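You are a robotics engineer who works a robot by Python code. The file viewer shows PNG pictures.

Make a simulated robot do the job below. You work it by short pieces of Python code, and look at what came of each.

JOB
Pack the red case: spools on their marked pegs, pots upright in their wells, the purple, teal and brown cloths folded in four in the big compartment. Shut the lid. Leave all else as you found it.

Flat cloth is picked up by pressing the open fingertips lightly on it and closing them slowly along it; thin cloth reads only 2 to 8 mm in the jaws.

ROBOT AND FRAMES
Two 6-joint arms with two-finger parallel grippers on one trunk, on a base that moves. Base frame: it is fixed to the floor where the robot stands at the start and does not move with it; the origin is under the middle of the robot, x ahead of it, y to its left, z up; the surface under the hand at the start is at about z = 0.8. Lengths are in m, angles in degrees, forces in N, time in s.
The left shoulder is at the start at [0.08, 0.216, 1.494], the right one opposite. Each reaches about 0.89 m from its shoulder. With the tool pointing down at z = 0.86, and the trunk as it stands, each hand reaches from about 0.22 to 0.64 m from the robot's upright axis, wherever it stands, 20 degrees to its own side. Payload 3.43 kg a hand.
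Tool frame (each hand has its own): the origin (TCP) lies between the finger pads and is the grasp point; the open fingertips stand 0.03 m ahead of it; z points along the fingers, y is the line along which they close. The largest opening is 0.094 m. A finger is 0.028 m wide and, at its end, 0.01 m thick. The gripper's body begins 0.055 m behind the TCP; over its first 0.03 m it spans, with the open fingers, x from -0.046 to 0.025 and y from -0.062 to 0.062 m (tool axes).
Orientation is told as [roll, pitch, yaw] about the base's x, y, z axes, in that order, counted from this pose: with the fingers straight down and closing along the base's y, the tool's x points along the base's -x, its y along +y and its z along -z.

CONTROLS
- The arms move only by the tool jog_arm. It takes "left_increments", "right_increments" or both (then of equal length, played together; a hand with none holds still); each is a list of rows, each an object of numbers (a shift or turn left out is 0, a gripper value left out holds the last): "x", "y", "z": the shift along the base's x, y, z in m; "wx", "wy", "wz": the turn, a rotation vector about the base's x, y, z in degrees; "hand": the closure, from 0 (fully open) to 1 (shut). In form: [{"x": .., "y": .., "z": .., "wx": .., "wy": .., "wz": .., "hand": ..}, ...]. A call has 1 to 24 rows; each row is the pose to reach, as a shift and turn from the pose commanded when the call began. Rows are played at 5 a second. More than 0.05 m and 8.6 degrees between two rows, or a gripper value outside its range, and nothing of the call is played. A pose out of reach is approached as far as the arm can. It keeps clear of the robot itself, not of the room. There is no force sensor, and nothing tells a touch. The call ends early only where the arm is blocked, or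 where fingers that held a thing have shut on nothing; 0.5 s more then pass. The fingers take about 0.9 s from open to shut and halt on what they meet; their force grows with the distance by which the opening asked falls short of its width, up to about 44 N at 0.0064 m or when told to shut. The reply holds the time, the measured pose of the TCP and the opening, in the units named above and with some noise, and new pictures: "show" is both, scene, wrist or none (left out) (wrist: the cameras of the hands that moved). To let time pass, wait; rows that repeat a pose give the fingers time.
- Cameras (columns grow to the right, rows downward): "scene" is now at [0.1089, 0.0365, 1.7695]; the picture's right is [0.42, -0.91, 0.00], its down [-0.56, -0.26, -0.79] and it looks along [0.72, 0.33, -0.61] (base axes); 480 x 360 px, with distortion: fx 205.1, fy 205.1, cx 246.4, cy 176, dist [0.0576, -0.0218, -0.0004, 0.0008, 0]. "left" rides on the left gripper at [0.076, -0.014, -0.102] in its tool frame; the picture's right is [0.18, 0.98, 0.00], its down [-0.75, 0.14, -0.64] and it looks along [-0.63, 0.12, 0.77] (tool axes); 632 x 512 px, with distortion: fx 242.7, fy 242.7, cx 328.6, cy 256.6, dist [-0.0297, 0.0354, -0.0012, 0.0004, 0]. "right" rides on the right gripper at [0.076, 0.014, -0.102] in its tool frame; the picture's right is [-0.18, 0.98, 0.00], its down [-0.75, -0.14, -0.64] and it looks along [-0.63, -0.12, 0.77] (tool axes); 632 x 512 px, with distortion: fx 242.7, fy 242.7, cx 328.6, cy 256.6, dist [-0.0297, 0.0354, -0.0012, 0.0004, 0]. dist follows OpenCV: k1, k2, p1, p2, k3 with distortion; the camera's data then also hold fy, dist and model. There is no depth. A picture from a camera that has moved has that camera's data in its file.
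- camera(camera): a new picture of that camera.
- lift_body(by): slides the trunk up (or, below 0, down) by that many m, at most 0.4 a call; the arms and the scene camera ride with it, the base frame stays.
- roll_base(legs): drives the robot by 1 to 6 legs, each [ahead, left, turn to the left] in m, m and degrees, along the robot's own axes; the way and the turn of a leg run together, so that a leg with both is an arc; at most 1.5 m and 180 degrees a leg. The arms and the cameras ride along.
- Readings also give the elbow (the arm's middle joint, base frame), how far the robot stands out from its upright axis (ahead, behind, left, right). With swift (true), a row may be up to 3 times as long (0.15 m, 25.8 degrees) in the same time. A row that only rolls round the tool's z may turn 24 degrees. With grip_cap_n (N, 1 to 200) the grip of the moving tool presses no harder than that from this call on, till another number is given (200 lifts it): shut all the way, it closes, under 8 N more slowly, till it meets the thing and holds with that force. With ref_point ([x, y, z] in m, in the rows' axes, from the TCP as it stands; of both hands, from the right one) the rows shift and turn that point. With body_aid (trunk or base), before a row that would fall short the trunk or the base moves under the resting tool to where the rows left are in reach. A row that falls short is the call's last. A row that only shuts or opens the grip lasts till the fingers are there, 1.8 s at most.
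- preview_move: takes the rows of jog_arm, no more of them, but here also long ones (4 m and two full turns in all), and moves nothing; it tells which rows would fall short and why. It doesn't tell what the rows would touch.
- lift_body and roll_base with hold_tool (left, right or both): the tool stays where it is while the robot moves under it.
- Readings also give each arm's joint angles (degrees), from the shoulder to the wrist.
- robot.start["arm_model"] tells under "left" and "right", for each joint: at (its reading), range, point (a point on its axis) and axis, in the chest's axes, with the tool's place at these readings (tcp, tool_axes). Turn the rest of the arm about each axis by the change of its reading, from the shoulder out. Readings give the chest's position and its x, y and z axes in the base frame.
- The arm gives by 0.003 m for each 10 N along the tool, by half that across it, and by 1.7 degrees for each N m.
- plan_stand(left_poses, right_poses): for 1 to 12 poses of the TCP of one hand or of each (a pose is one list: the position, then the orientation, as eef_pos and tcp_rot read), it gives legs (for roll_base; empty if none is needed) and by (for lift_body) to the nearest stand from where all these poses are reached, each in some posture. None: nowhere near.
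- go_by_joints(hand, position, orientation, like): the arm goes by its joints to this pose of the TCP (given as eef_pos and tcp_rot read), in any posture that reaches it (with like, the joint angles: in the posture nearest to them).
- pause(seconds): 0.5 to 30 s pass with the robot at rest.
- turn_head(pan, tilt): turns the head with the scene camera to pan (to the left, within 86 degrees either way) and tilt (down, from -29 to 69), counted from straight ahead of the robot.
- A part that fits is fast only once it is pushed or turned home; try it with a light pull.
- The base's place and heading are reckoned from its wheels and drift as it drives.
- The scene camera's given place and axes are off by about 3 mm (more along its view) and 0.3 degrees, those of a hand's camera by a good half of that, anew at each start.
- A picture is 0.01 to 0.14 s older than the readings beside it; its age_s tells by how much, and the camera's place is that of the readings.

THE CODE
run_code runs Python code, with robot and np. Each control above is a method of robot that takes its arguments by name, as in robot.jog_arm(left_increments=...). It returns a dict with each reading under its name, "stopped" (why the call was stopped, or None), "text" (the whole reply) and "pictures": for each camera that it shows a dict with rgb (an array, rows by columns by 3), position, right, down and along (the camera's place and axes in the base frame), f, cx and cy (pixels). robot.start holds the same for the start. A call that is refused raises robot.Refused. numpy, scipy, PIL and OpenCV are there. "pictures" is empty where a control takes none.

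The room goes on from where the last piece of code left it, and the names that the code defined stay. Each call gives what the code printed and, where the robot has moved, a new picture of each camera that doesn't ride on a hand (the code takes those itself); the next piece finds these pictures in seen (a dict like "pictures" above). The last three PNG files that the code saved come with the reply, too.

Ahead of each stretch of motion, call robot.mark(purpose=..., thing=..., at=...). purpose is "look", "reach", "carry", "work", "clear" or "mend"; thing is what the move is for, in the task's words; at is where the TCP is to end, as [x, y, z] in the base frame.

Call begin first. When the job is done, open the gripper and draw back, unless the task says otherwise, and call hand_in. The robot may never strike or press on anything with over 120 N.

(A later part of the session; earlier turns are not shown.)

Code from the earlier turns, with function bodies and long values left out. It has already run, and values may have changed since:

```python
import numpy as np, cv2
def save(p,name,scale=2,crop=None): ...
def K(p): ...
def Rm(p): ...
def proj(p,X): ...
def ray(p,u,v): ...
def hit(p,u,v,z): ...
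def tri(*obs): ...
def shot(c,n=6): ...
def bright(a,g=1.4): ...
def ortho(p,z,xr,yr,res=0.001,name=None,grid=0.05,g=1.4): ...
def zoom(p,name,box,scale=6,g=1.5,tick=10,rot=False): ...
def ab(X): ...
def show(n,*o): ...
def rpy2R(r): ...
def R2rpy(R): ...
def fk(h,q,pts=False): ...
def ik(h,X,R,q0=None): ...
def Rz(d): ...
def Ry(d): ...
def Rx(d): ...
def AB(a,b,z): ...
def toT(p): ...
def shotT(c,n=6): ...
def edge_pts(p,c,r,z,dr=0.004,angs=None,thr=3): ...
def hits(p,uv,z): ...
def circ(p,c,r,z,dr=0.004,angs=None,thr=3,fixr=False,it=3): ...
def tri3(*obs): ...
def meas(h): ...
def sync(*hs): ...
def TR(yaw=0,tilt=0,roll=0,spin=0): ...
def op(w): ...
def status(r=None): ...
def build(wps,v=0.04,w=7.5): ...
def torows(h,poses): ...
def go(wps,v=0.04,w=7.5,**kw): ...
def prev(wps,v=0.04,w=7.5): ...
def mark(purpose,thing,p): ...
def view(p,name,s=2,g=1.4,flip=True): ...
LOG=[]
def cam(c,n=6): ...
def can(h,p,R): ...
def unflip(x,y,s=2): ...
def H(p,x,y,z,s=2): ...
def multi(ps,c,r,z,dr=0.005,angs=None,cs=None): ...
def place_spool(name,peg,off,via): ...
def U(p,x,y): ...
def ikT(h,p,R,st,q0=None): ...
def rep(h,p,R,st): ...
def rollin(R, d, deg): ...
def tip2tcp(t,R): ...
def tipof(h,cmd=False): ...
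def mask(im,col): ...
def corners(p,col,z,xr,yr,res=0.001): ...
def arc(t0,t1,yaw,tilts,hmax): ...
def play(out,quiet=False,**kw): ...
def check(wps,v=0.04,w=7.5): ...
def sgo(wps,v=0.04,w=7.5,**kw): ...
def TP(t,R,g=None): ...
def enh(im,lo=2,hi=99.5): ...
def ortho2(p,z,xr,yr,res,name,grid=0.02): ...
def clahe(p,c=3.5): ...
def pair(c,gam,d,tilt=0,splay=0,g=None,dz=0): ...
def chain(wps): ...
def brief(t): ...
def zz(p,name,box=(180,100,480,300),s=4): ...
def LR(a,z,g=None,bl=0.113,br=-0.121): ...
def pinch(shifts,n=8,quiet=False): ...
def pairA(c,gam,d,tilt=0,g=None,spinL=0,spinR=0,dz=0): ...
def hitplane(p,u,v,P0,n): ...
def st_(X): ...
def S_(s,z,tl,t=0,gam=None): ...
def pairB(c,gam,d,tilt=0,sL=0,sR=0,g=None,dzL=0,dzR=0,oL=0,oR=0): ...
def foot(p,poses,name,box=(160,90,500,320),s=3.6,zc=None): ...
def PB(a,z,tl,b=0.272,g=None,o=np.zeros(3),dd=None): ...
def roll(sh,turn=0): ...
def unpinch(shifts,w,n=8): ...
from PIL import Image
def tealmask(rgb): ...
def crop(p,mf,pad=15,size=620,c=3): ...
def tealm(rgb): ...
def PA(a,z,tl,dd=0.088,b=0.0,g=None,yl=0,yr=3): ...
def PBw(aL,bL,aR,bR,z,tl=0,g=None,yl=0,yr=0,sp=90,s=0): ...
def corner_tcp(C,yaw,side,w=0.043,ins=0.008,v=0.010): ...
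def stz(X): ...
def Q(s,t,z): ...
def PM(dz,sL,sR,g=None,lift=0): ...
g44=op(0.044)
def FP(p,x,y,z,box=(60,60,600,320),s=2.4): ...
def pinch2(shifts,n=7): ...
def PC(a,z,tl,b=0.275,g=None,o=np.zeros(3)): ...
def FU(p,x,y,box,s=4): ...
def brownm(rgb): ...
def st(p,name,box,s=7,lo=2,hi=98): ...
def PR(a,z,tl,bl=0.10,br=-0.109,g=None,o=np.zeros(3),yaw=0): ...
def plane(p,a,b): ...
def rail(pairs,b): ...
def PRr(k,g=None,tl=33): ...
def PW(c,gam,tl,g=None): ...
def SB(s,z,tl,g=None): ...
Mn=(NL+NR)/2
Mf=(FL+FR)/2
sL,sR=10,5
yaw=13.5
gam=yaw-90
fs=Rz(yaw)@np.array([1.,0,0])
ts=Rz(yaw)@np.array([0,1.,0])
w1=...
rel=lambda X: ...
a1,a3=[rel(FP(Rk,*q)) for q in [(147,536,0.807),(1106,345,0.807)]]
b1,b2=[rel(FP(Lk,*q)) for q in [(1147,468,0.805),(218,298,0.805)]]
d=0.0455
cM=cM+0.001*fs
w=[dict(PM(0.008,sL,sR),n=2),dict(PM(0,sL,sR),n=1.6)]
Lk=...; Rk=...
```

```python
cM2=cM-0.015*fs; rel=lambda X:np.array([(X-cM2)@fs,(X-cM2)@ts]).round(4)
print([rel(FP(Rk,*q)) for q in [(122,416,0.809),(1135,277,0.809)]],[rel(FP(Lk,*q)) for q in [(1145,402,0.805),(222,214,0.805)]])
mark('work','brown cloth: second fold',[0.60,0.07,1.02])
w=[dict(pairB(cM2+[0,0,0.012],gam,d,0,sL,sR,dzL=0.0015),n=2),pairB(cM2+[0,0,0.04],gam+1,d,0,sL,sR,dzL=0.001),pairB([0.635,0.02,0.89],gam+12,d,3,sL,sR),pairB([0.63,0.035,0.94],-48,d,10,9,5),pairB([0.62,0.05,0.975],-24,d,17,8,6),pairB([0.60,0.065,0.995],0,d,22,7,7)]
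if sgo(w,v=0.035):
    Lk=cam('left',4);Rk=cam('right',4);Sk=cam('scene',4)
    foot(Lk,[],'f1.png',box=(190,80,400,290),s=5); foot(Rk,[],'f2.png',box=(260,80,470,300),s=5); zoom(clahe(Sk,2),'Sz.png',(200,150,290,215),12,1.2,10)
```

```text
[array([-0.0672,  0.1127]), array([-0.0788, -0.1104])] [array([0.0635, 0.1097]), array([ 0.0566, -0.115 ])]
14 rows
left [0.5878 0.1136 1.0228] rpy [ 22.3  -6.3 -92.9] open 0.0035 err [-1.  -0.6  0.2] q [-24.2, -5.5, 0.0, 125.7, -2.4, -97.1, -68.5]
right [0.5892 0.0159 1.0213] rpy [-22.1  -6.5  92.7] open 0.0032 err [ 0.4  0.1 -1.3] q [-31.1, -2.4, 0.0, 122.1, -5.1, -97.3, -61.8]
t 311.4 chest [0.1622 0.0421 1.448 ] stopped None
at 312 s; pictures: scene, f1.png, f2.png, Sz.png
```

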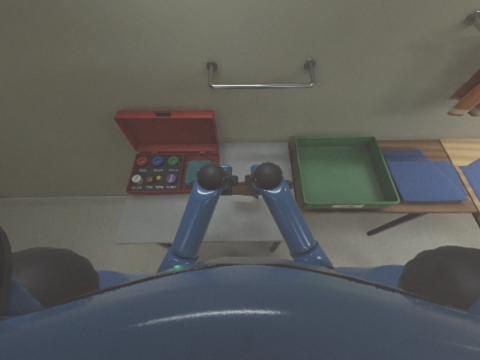

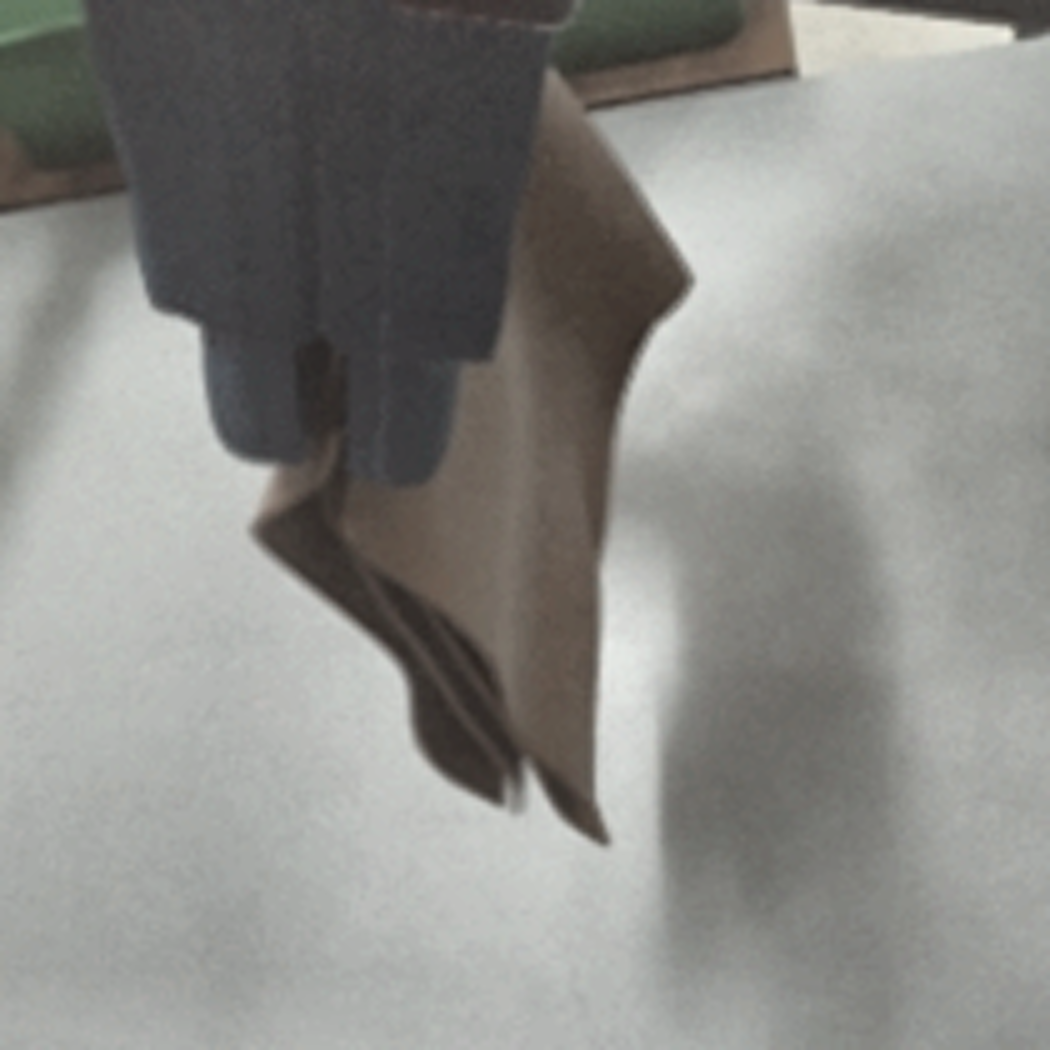

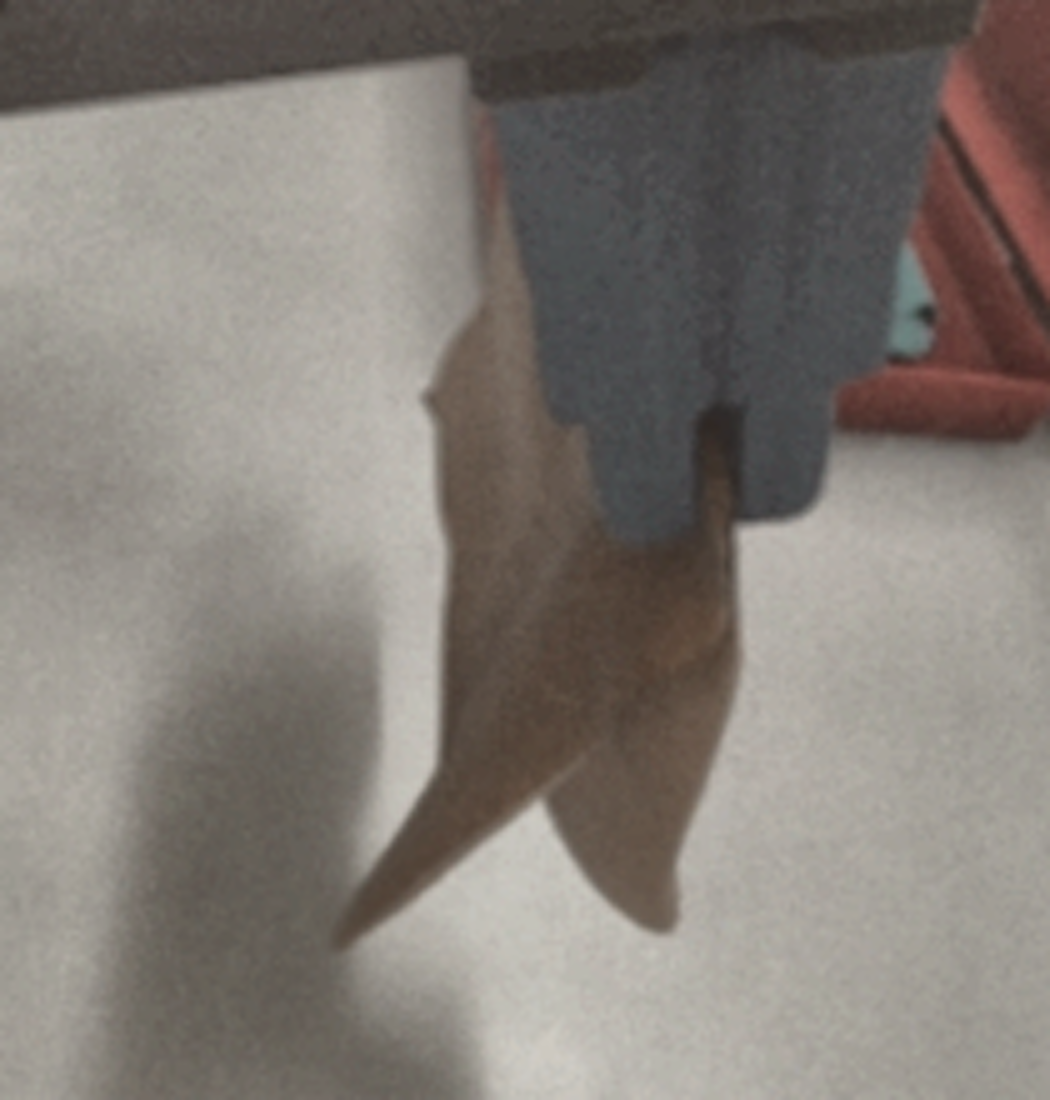

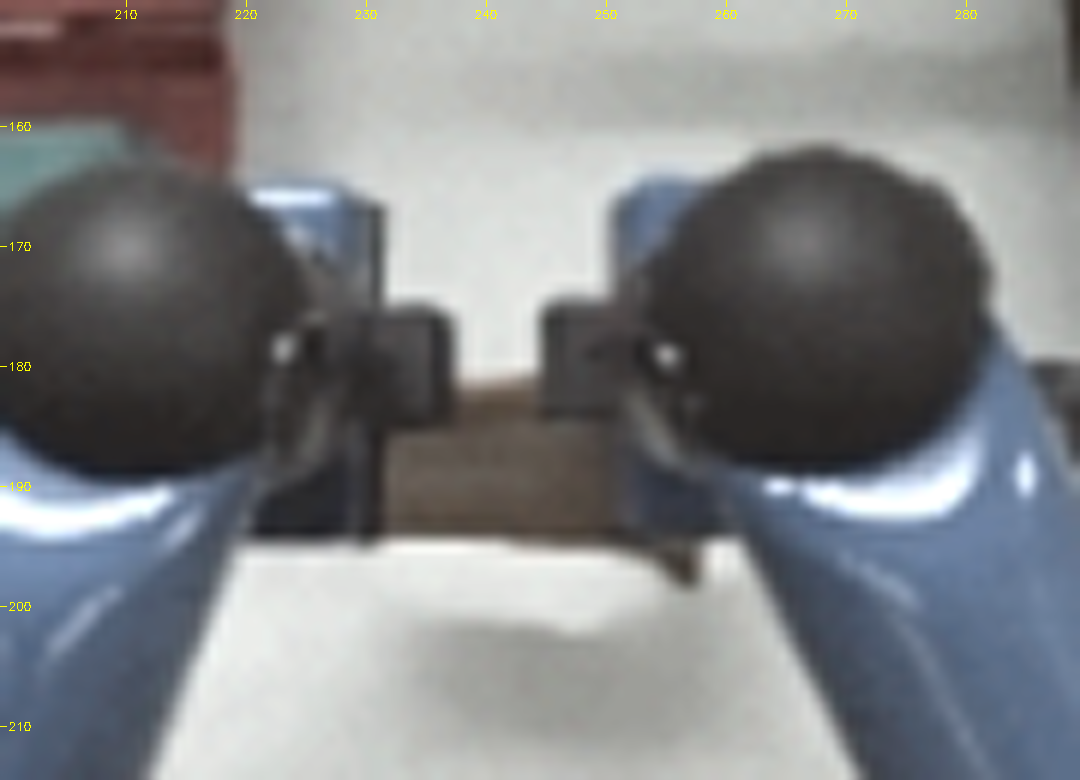

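```python
mark('carry','brown cloth: into the big compartment',[0.765,0.272,0.868])
roll([0.012,0.212,0])
Lk=cam('left',4);Rk=cam('right',4);Sk=cam('scene',4)
ortho2(Lk,0.838,(0.56,0.90),(0.14,0.42),0.00033,'oL.png');ortho2(Rk,0.838,(0.56,0.90),(0.14,0.42),0.00033,'oR.png')
```

```text
left [0.5989 0.3235 1.0226] rpy [ 22.3  -6.4 -92.9] open 0.0035 err [0. 0. 0.] q [-24.1, -5.5, 0.0, 125.7, -2.4, -97.1, -68.5]
right [0.6004 0.2258 1.0212] rpy [-22.1  -6.4  92.7] open 0.0032 err [0. 0. 0.] q [-31.1, -2.4, 0.0, 122.1, -5.2, -97.3, -61.7]
t 314.0 chest [0.1734 0.252  1.448 ] stopped None
[0.0832, 0.2915, 18.8]
at 314 s; pictures: scene, oL.png, oR.png
```

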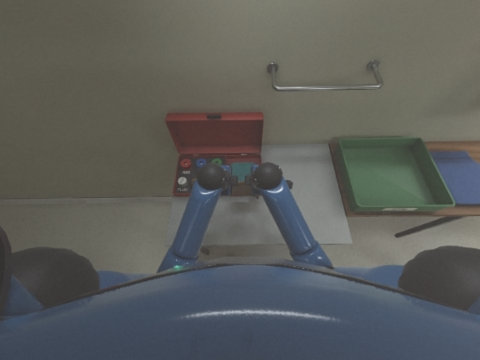

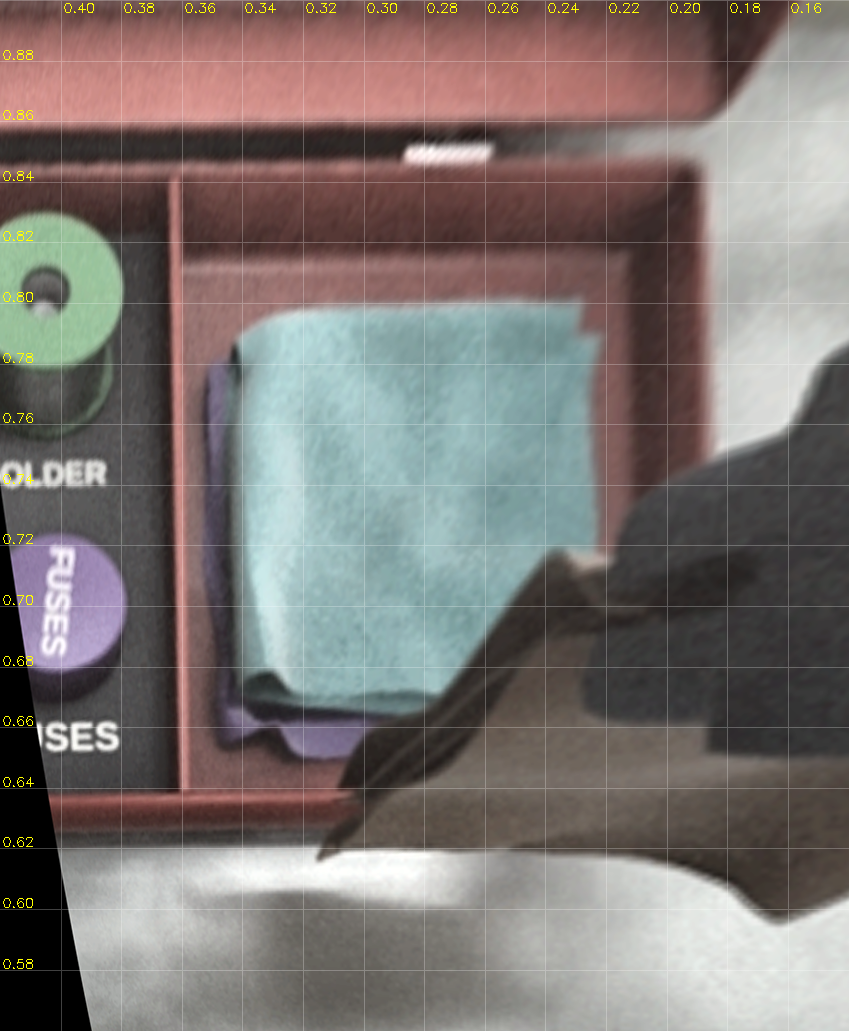

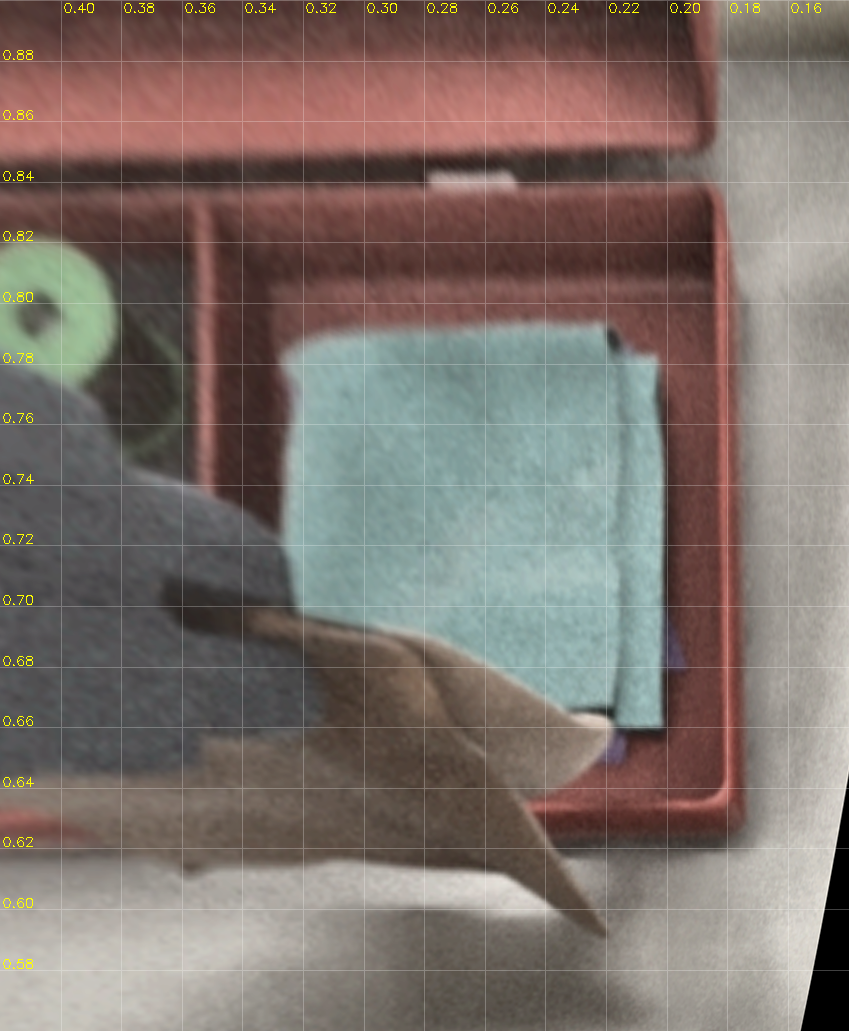

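```python
w=[PC(0.588,0.962,16),PC(0.602,0.939,12),PC(0.67,0.924,9),PC(0.715,0.902,7),PC(0.745,0.874,5)]
if check(w+[PC(0.765,0.836,3),PC(0.795,0.838,5)],v=0.028) and go(w,v=0.026):
    Lk=cam('left',4);Rk=cam('right',4)
    foot(Lk,[],'f1.png',box=(120,60,450,300),s=4); foot(Rk,[],'f2.png',box=(210,60,540,300),s=4)
```

```text
9 rows
left [0.7426 0.3227 0.903 ] rpy [  5.2  -7.1 -90.5] open 0.0035 err [ 0.2 -1.5 -0.7] q [-14.4, 21.3, 0.0, 72.2, 5.6, -86.7, -76.1]
right [0.7432 0.2247 0.9029] rpy [-5.1 -7.3 90.7] open 0.0032 err [ 0.8 -1.2 -0.8] q [-18.9, 23.5, 0.0, 68.8, 5.3, -85.0, -71.3]
t 316.5 chest [0.175  0.2504 1.448 ] stopped None
at 317 s; pictures: scene, f1.png, f2.png
```

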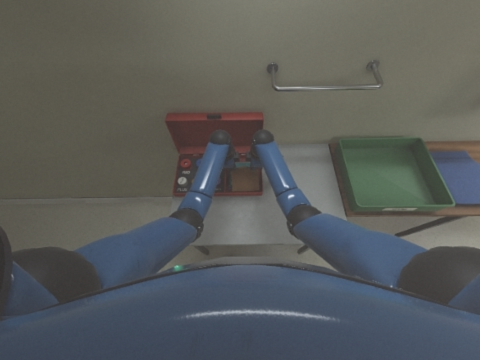

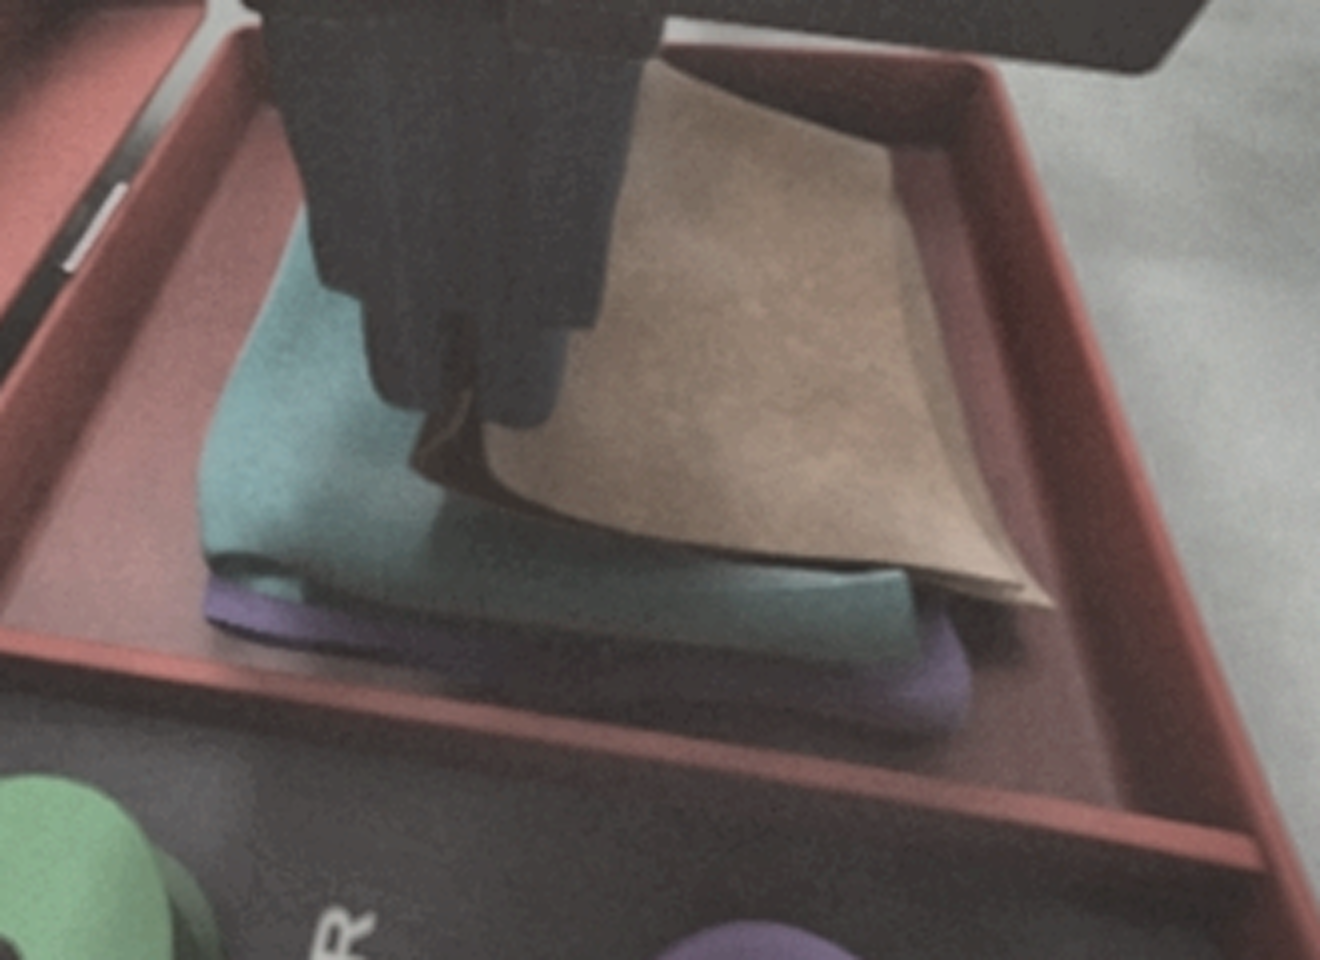

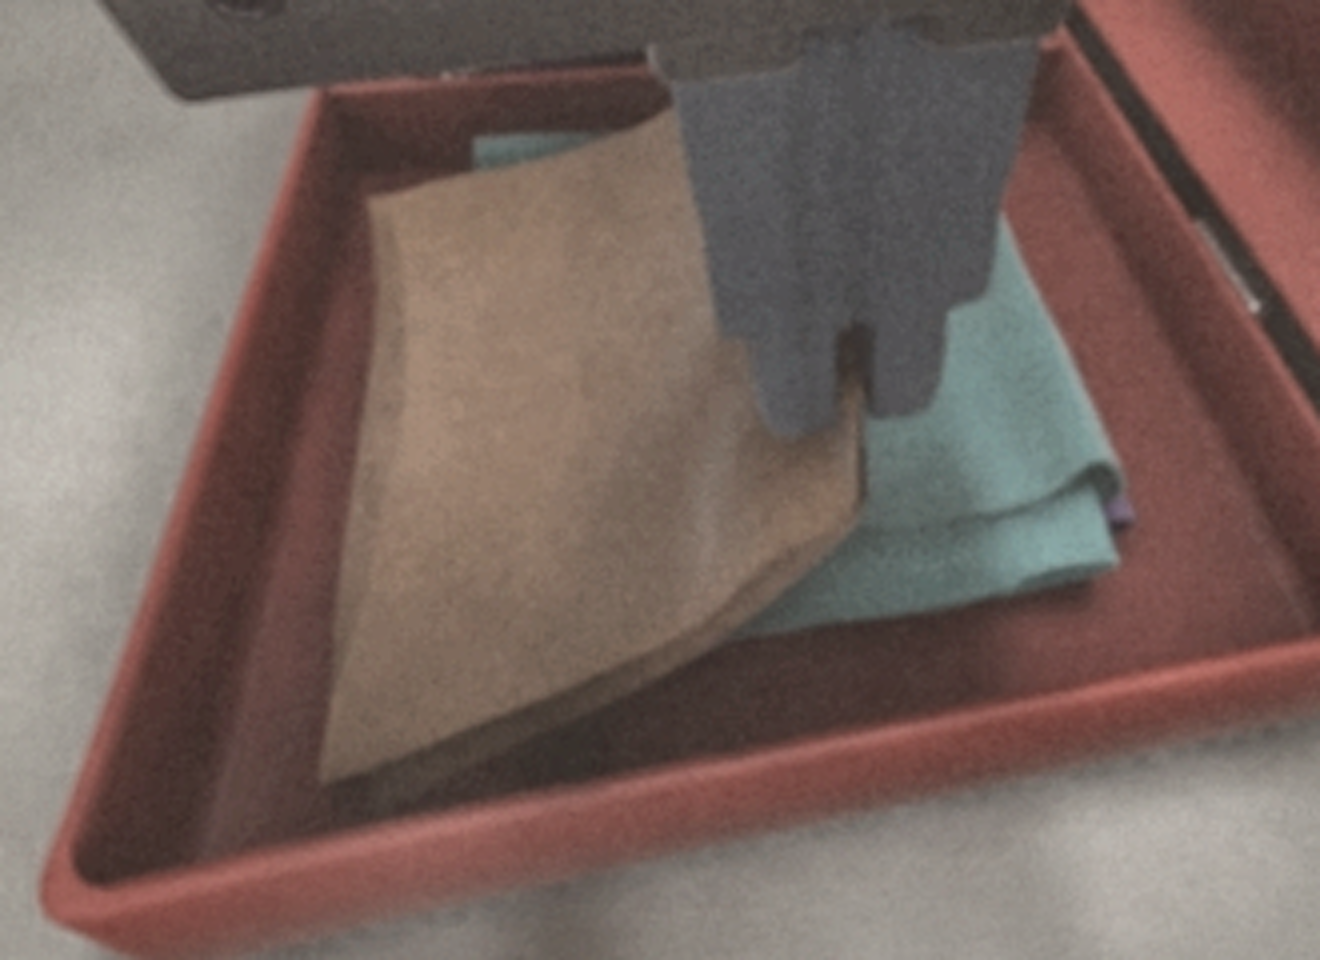

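```python
bl=(120,60,450,300); br=(210,60,540,300)
for nm,l_,r_ in [('brown near-left',(1058,608),(369,200)),('brown near-right',(888,148),(320,783)),('teal near-left',(905,572),(473,137))]:
    X,e=tri(FU(Lk,*l_,bl),FU(Rk,*r_,br)); print(nm,X,np.round(e,4))
print('teal far right',hit(*FU(Rk,1100,465,br),0.832),'purple fold',hit(*FU(Rk,1133,522,br),0.812),'purple low left',hit(*FU(Lk,968,690,bl),0.812),'teal far-left',hit(*FU(Lk,208,555,bl),0.8257))
```

```text
brown near-left [0.6471 0.3241 0.8233] [0.0011 0.0011]
brown near-right [0.659  0.1969 0.8161] [0.0011 0.0011]
teal near-left [0.6744 0.3288 0.8371] [0.0018 0.0018]
teal far right [0.7961 0.2238 0.832 ] purple fold [0.8076 0.221  0.812 ] purple low left [0.6616 0.3356 0.812 ] teal far-left [0.7965 0.3391 0.8257]
at 317 s; pictures: none, as the robot has not moved
```

```python
w=[dict(PC(0.758,0.853,4,0.277),n=1.4),dict(PC(0.766,0.834,3,0.278),n=1.8),dict(PC(0.773,0.833,3,0.278,op(0.016)),n=2),dict(PC(0.784,0.834,4,0.278,op(0.028)),n=2),dict(PC(0.796,0.838,5,0.278,op(0.03)),n=2),
   dict(PC(0.792,0.86,7,0.278,op(0.03)),n=1.3),{'left':TP([0.755,0.34,0.905],TR(0,10,-7,-90),op(0.03)),'right':TP([0.755,0.205,0.905],TR(0,10,7,90),op(0.03)),'n':2}]
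if sgo(w,v=0.03):
    Lk=cam('left',8);Rk=cam('right',8)
    bl=(150,60,480,300); br=(180,60,510,300)
    foot(Lk,[],'f1.png',box=bl,s=4); foot(Rk,[],'f2.png',box=br,s=4)
```

```text
13 rows
left [0.7488 0.3422 0.9351] rpy [ 10.   -7.  -91.2] open 0.0287 err [-1.  -1.4  0.8] q [-12.3, 19.0, 0.0, 80.9, 4.9, -88.7, -78.2]
right [0.7489 0.1999 0.9351] rpy [-9.9 -7.  91.2] open 0.0284 err [-0.9 -1.4  0.8] q [-16.6, 20.4, 0.0, 78.7, 4.0, -87.7, -73.5]
t 320.4 chest [0.1731 0.2504 1.4481] stopped None
at 320 s; pictures: scene, f1.png, f2.png
```

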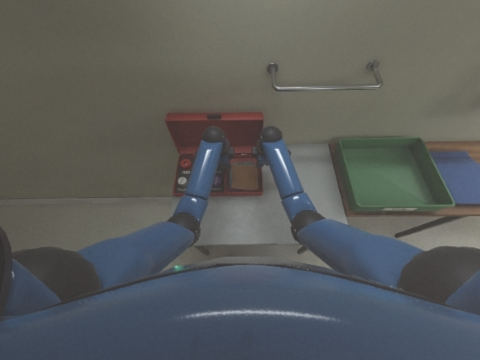

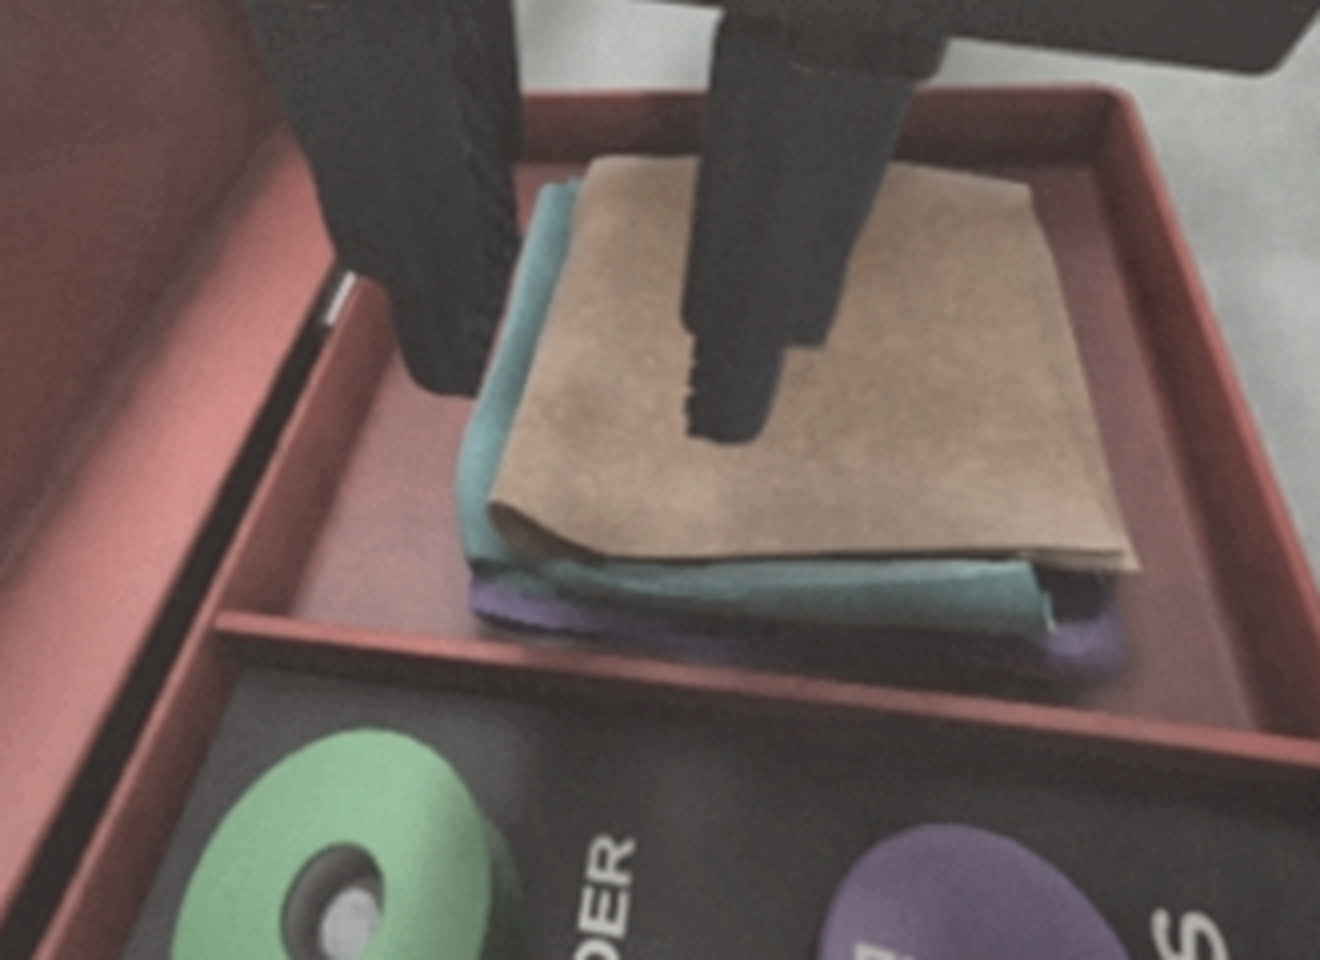

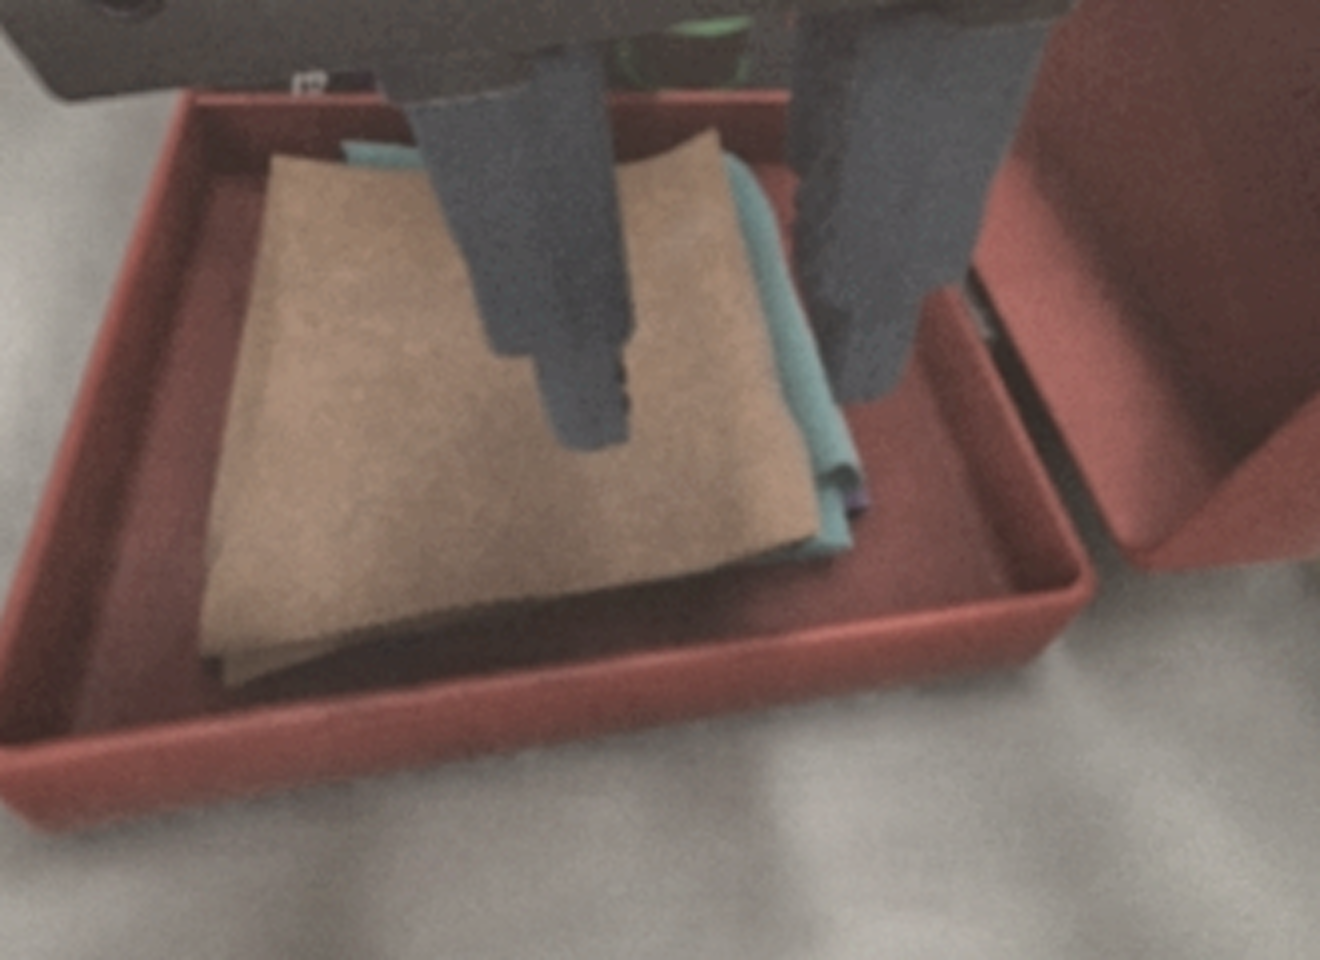

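```python
for nm,l_,r_ in [('brown near-left',(1135,565),(273,157)),('brown near-right',(1028,187),(202,655)),('brown far-right',(592,160),(815,538)),('brown far-left',(492,503),(717,130)),('teal near-left',(1035,562),(343,143)),('teal far right',(548,185),(845,465))]:
    X,e=tri(FU(Lk,*l_,bl),FU(Rk,*r_,br)); print(nm,X,np.round(e,4))
print('purple fold',hit(*FU(Rk,868,510,br),0.812),'purple low left',hit(*FU(Lk,1125,650,bl),0.812))
Lk=cam('left',24);Rk=cam('right',24); st(Lk,'f1.png',(170,115,370,200)); st(Rk,'f2.png',(285,110,485,200))
Sk=cam('scene',16); zoom(clahe(Sk,2),'Sz.png',(160,105,270,200),12,1.2,10)
```

```text
brown near-left [0.6612 0.3293 0.8339] [0.0019 0.0019]
brown near-right [0.6627 0.2031 0.8146] [0.0011 0.0011]
brown far-right [0.7907 0.2084 0.8266] [0.0037 0.0037]
brown far-left [0.7874 0.3336 0.8405] [0.002 0.002]
teal near-left [0.6795 0.3321 0.8365] [0.0019 0.0019]
teal far right [0.8012 0.2238 0.8298] [0.0035 0.0035]
purple fold [0.8071 0.2205 0.812 ] purple low left [0.6621 0.3361 0.812 ]
at 320 s; pictures: f1.png, f2.png, Sz.png
```

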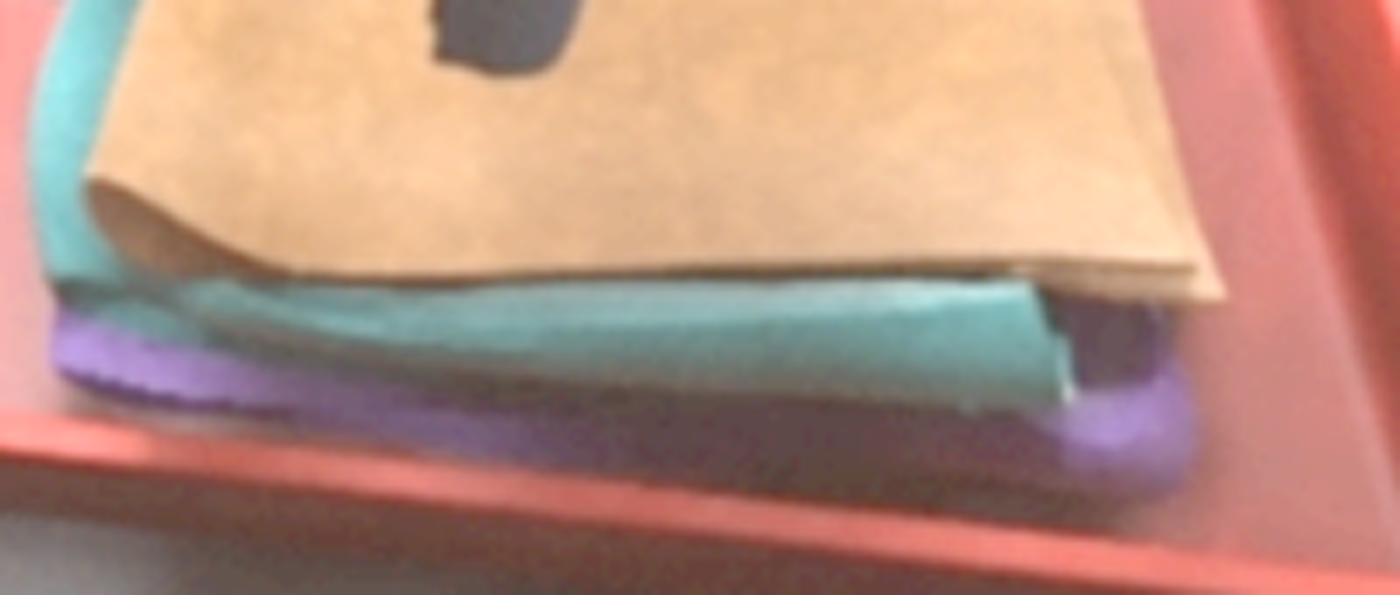

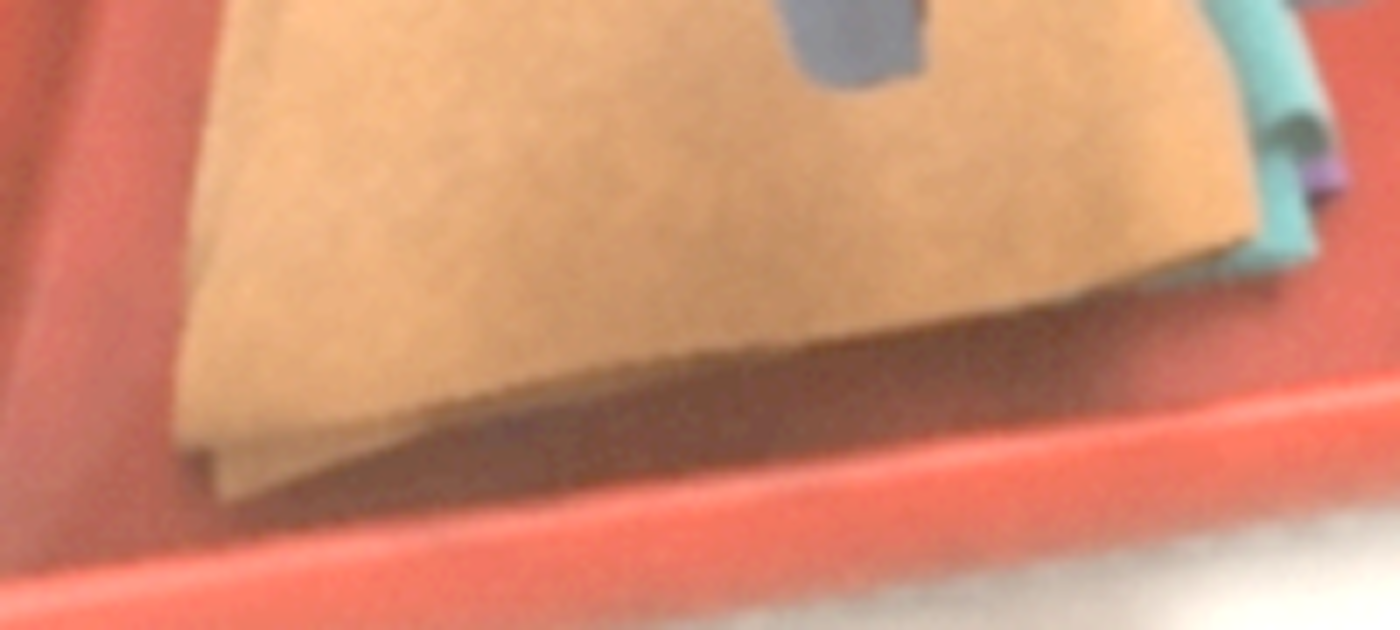

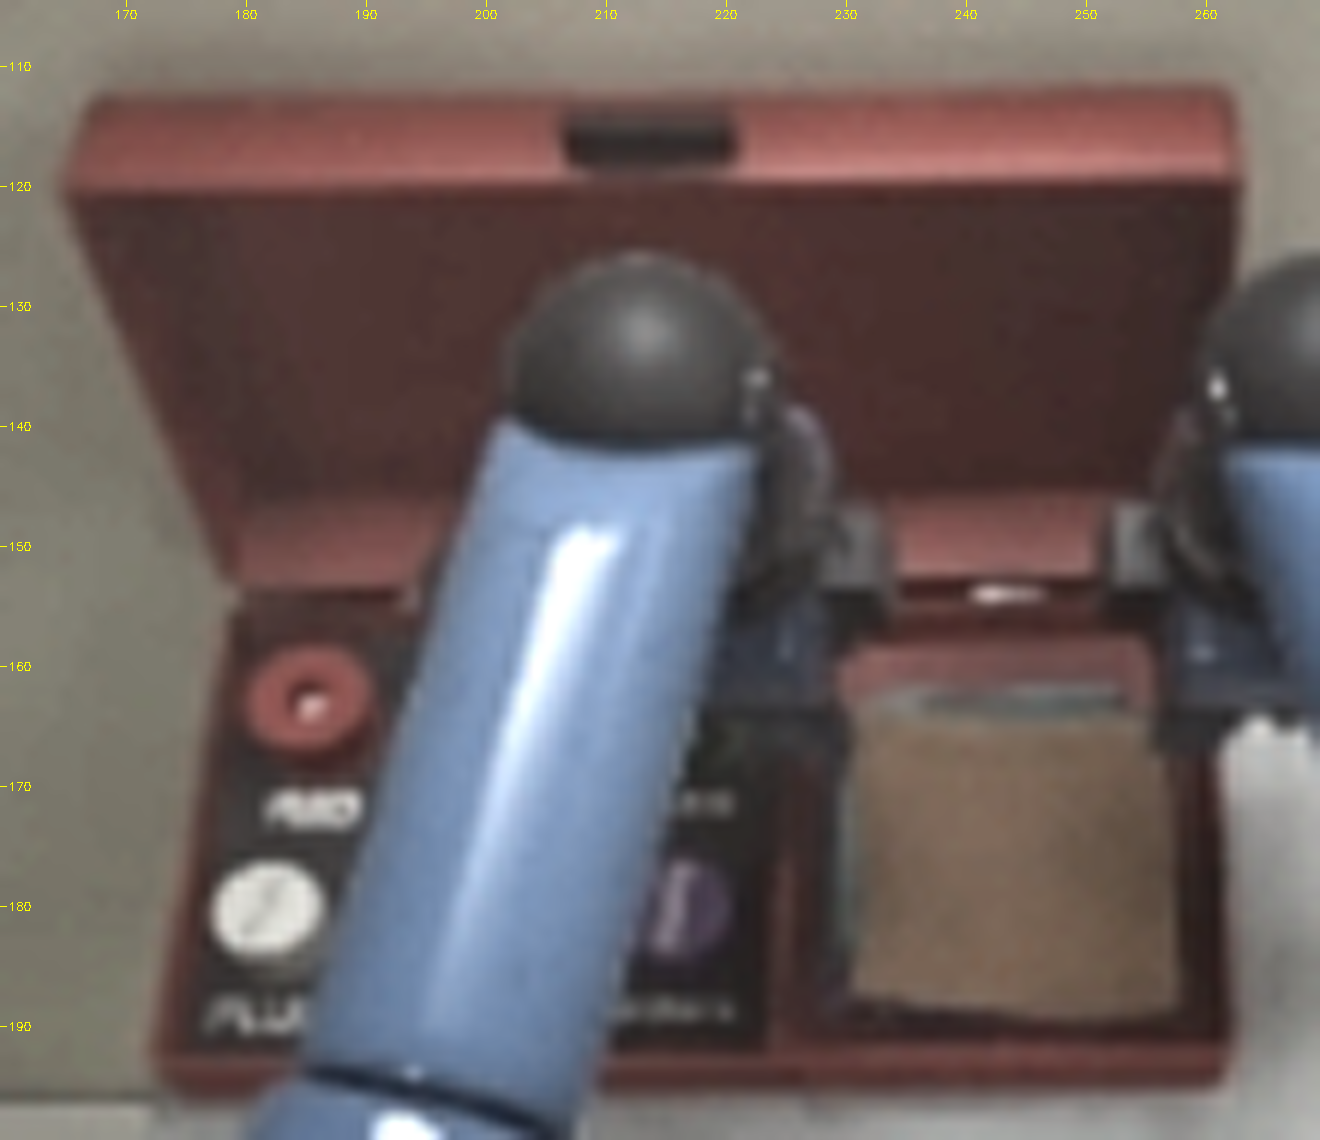

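```python
Ls=[p for p in LOG if p['name']=='left']; Rs=[p for p in LOG if p['name']=='right']
cand=[p for p in LOG if p['i']>=179 and p['name']!='scene']; print([(p['i'],p['name'],p['position'].round(3)) for p in LOG[-22:]])
tab=np.array([0.89,0.387,1.06]); ims=[]
for p in LOG:
    if p['name']=='scene': continue
    u,v=proj(p,tab); dep=(tab-p['position'])@p['along']
    if dep>0 and 25<u<607 and 25<v<487:
        u,v=int(u),int(v); c=p['rgb'][v-22:v+22,u-22:u+22].astype(float); red=((c[...,0]>1.35*c[...,1])).mean()
        if red>0.08: print(p['i'],p['name'],p['position'].round(3),u,v,round(red,2))
```

```text
[(187, 'right', array([ 0.687, -0.17 ,  1.077])), (188, 'scene', array([0.257, 0.042, 1.691])), (189, 'left', array([0.612, 0.153, 1.006])), (190, 'right', array([ 0.586, -0.161,  1.007])), (191, 'scene', array([0.257, 0.042, 1.691])), (192, 'left', array([0.789, 0.059, 0.958])), (193, 'right', array([ 0.524, -0.002,  0.966])), (194, 'left', array([0.776, 0.057, 0.922])), (195, 'right', array([ 0.508, -0.006,  0.929])), (196, 'left', array([0.54 , 0.201, 1.103])), (197, 'right', array([ 0.541, -0.073,  1.102])), (198, 'scene', array([0.257, 0.042, 1.691])), (199, 'left', array([0.551, 0.41 , 1.103])), (200, 'right', array([0.552, 0.135, 1.102])), (201, 'scene', array([0.268, 0.249, 1.691])), (202, 'left', array([0.72 , 0.411, 0.994])), (203, 'right', array([0.718, 0.135, 0.995])), (204, 'left', array([0.719, 0.43 , 1.023])), (205, 'right', array([0.718, 0.111, 1.024])), (206, 'left', array([0.719, 0.43 , 1.023])), (207, 'right', array([0.718, 0.111, 1.024])), (208, 'scene', array([0.267, 0.251, 1.691]))]
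73 left [0.404 0.014 1.157] 375 309 0.08
74 right [ 0.446 -0.12   1.157] 519 280 0.29
77 right [ 0.446 -0.12   1.157] 520 280 0.28
93 right [ 0.525 -0.05   1.183] 250 315 0.13
95 left [0.538 0.402 1.182] 592 82 0.14
96 right [0.536 0.132 1.183] 210 261 0.22
141 left [0.422 0.01  1.158] 383 309 0.13
142 right [ 0.464 -0.12   1.158] 526 276 0.28
144 left [0.423 0.011 1.158] 383 309 0.13
145 right [ 0.464 -0.12   1.158] 526 276 0.27
200 right [0.552 0.135 1.102] 145 322 0.09
at 320 s; pictures: none, as the robot has not moved
```

```python
ims=[]
for i,box in [(145,(490,255,570,295)),(96,(160,225,260,295)),(95,(532,30,632,130)),(200,(100,290,200,360))]:
    s=int(800/(box[2]-box[0])); zoom(clahe(LOG[i],2),'tmp.png',box,s,1.2,10); im=np.array(Image.open('tmp.png')); c=np.zeros((800,800,3),np.uint8); c[:im.shape[0],:im.shape[1]]=im[:800,:800]; ims.append(c)
Image.fromarray(np.vstack([np.hstack([ims[0][:570],ims[1][:570]]),np.hstack(ims[2:])])).save('T.png')
print('hinge',tri((LOG[199],*proj(LOG[199],np.array([0.8495,0.272,0.838]))),(LOG[200],*proj(LOG[200],np.array([0.8405,0.2645,0.838])))))
```

```text
hinge (array([0.8531, 0.2693, 0.8307]), [0.0030796762092384464, 0.0030796762092383987])
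at 320 s; pictures: tmp.png, T.png
```

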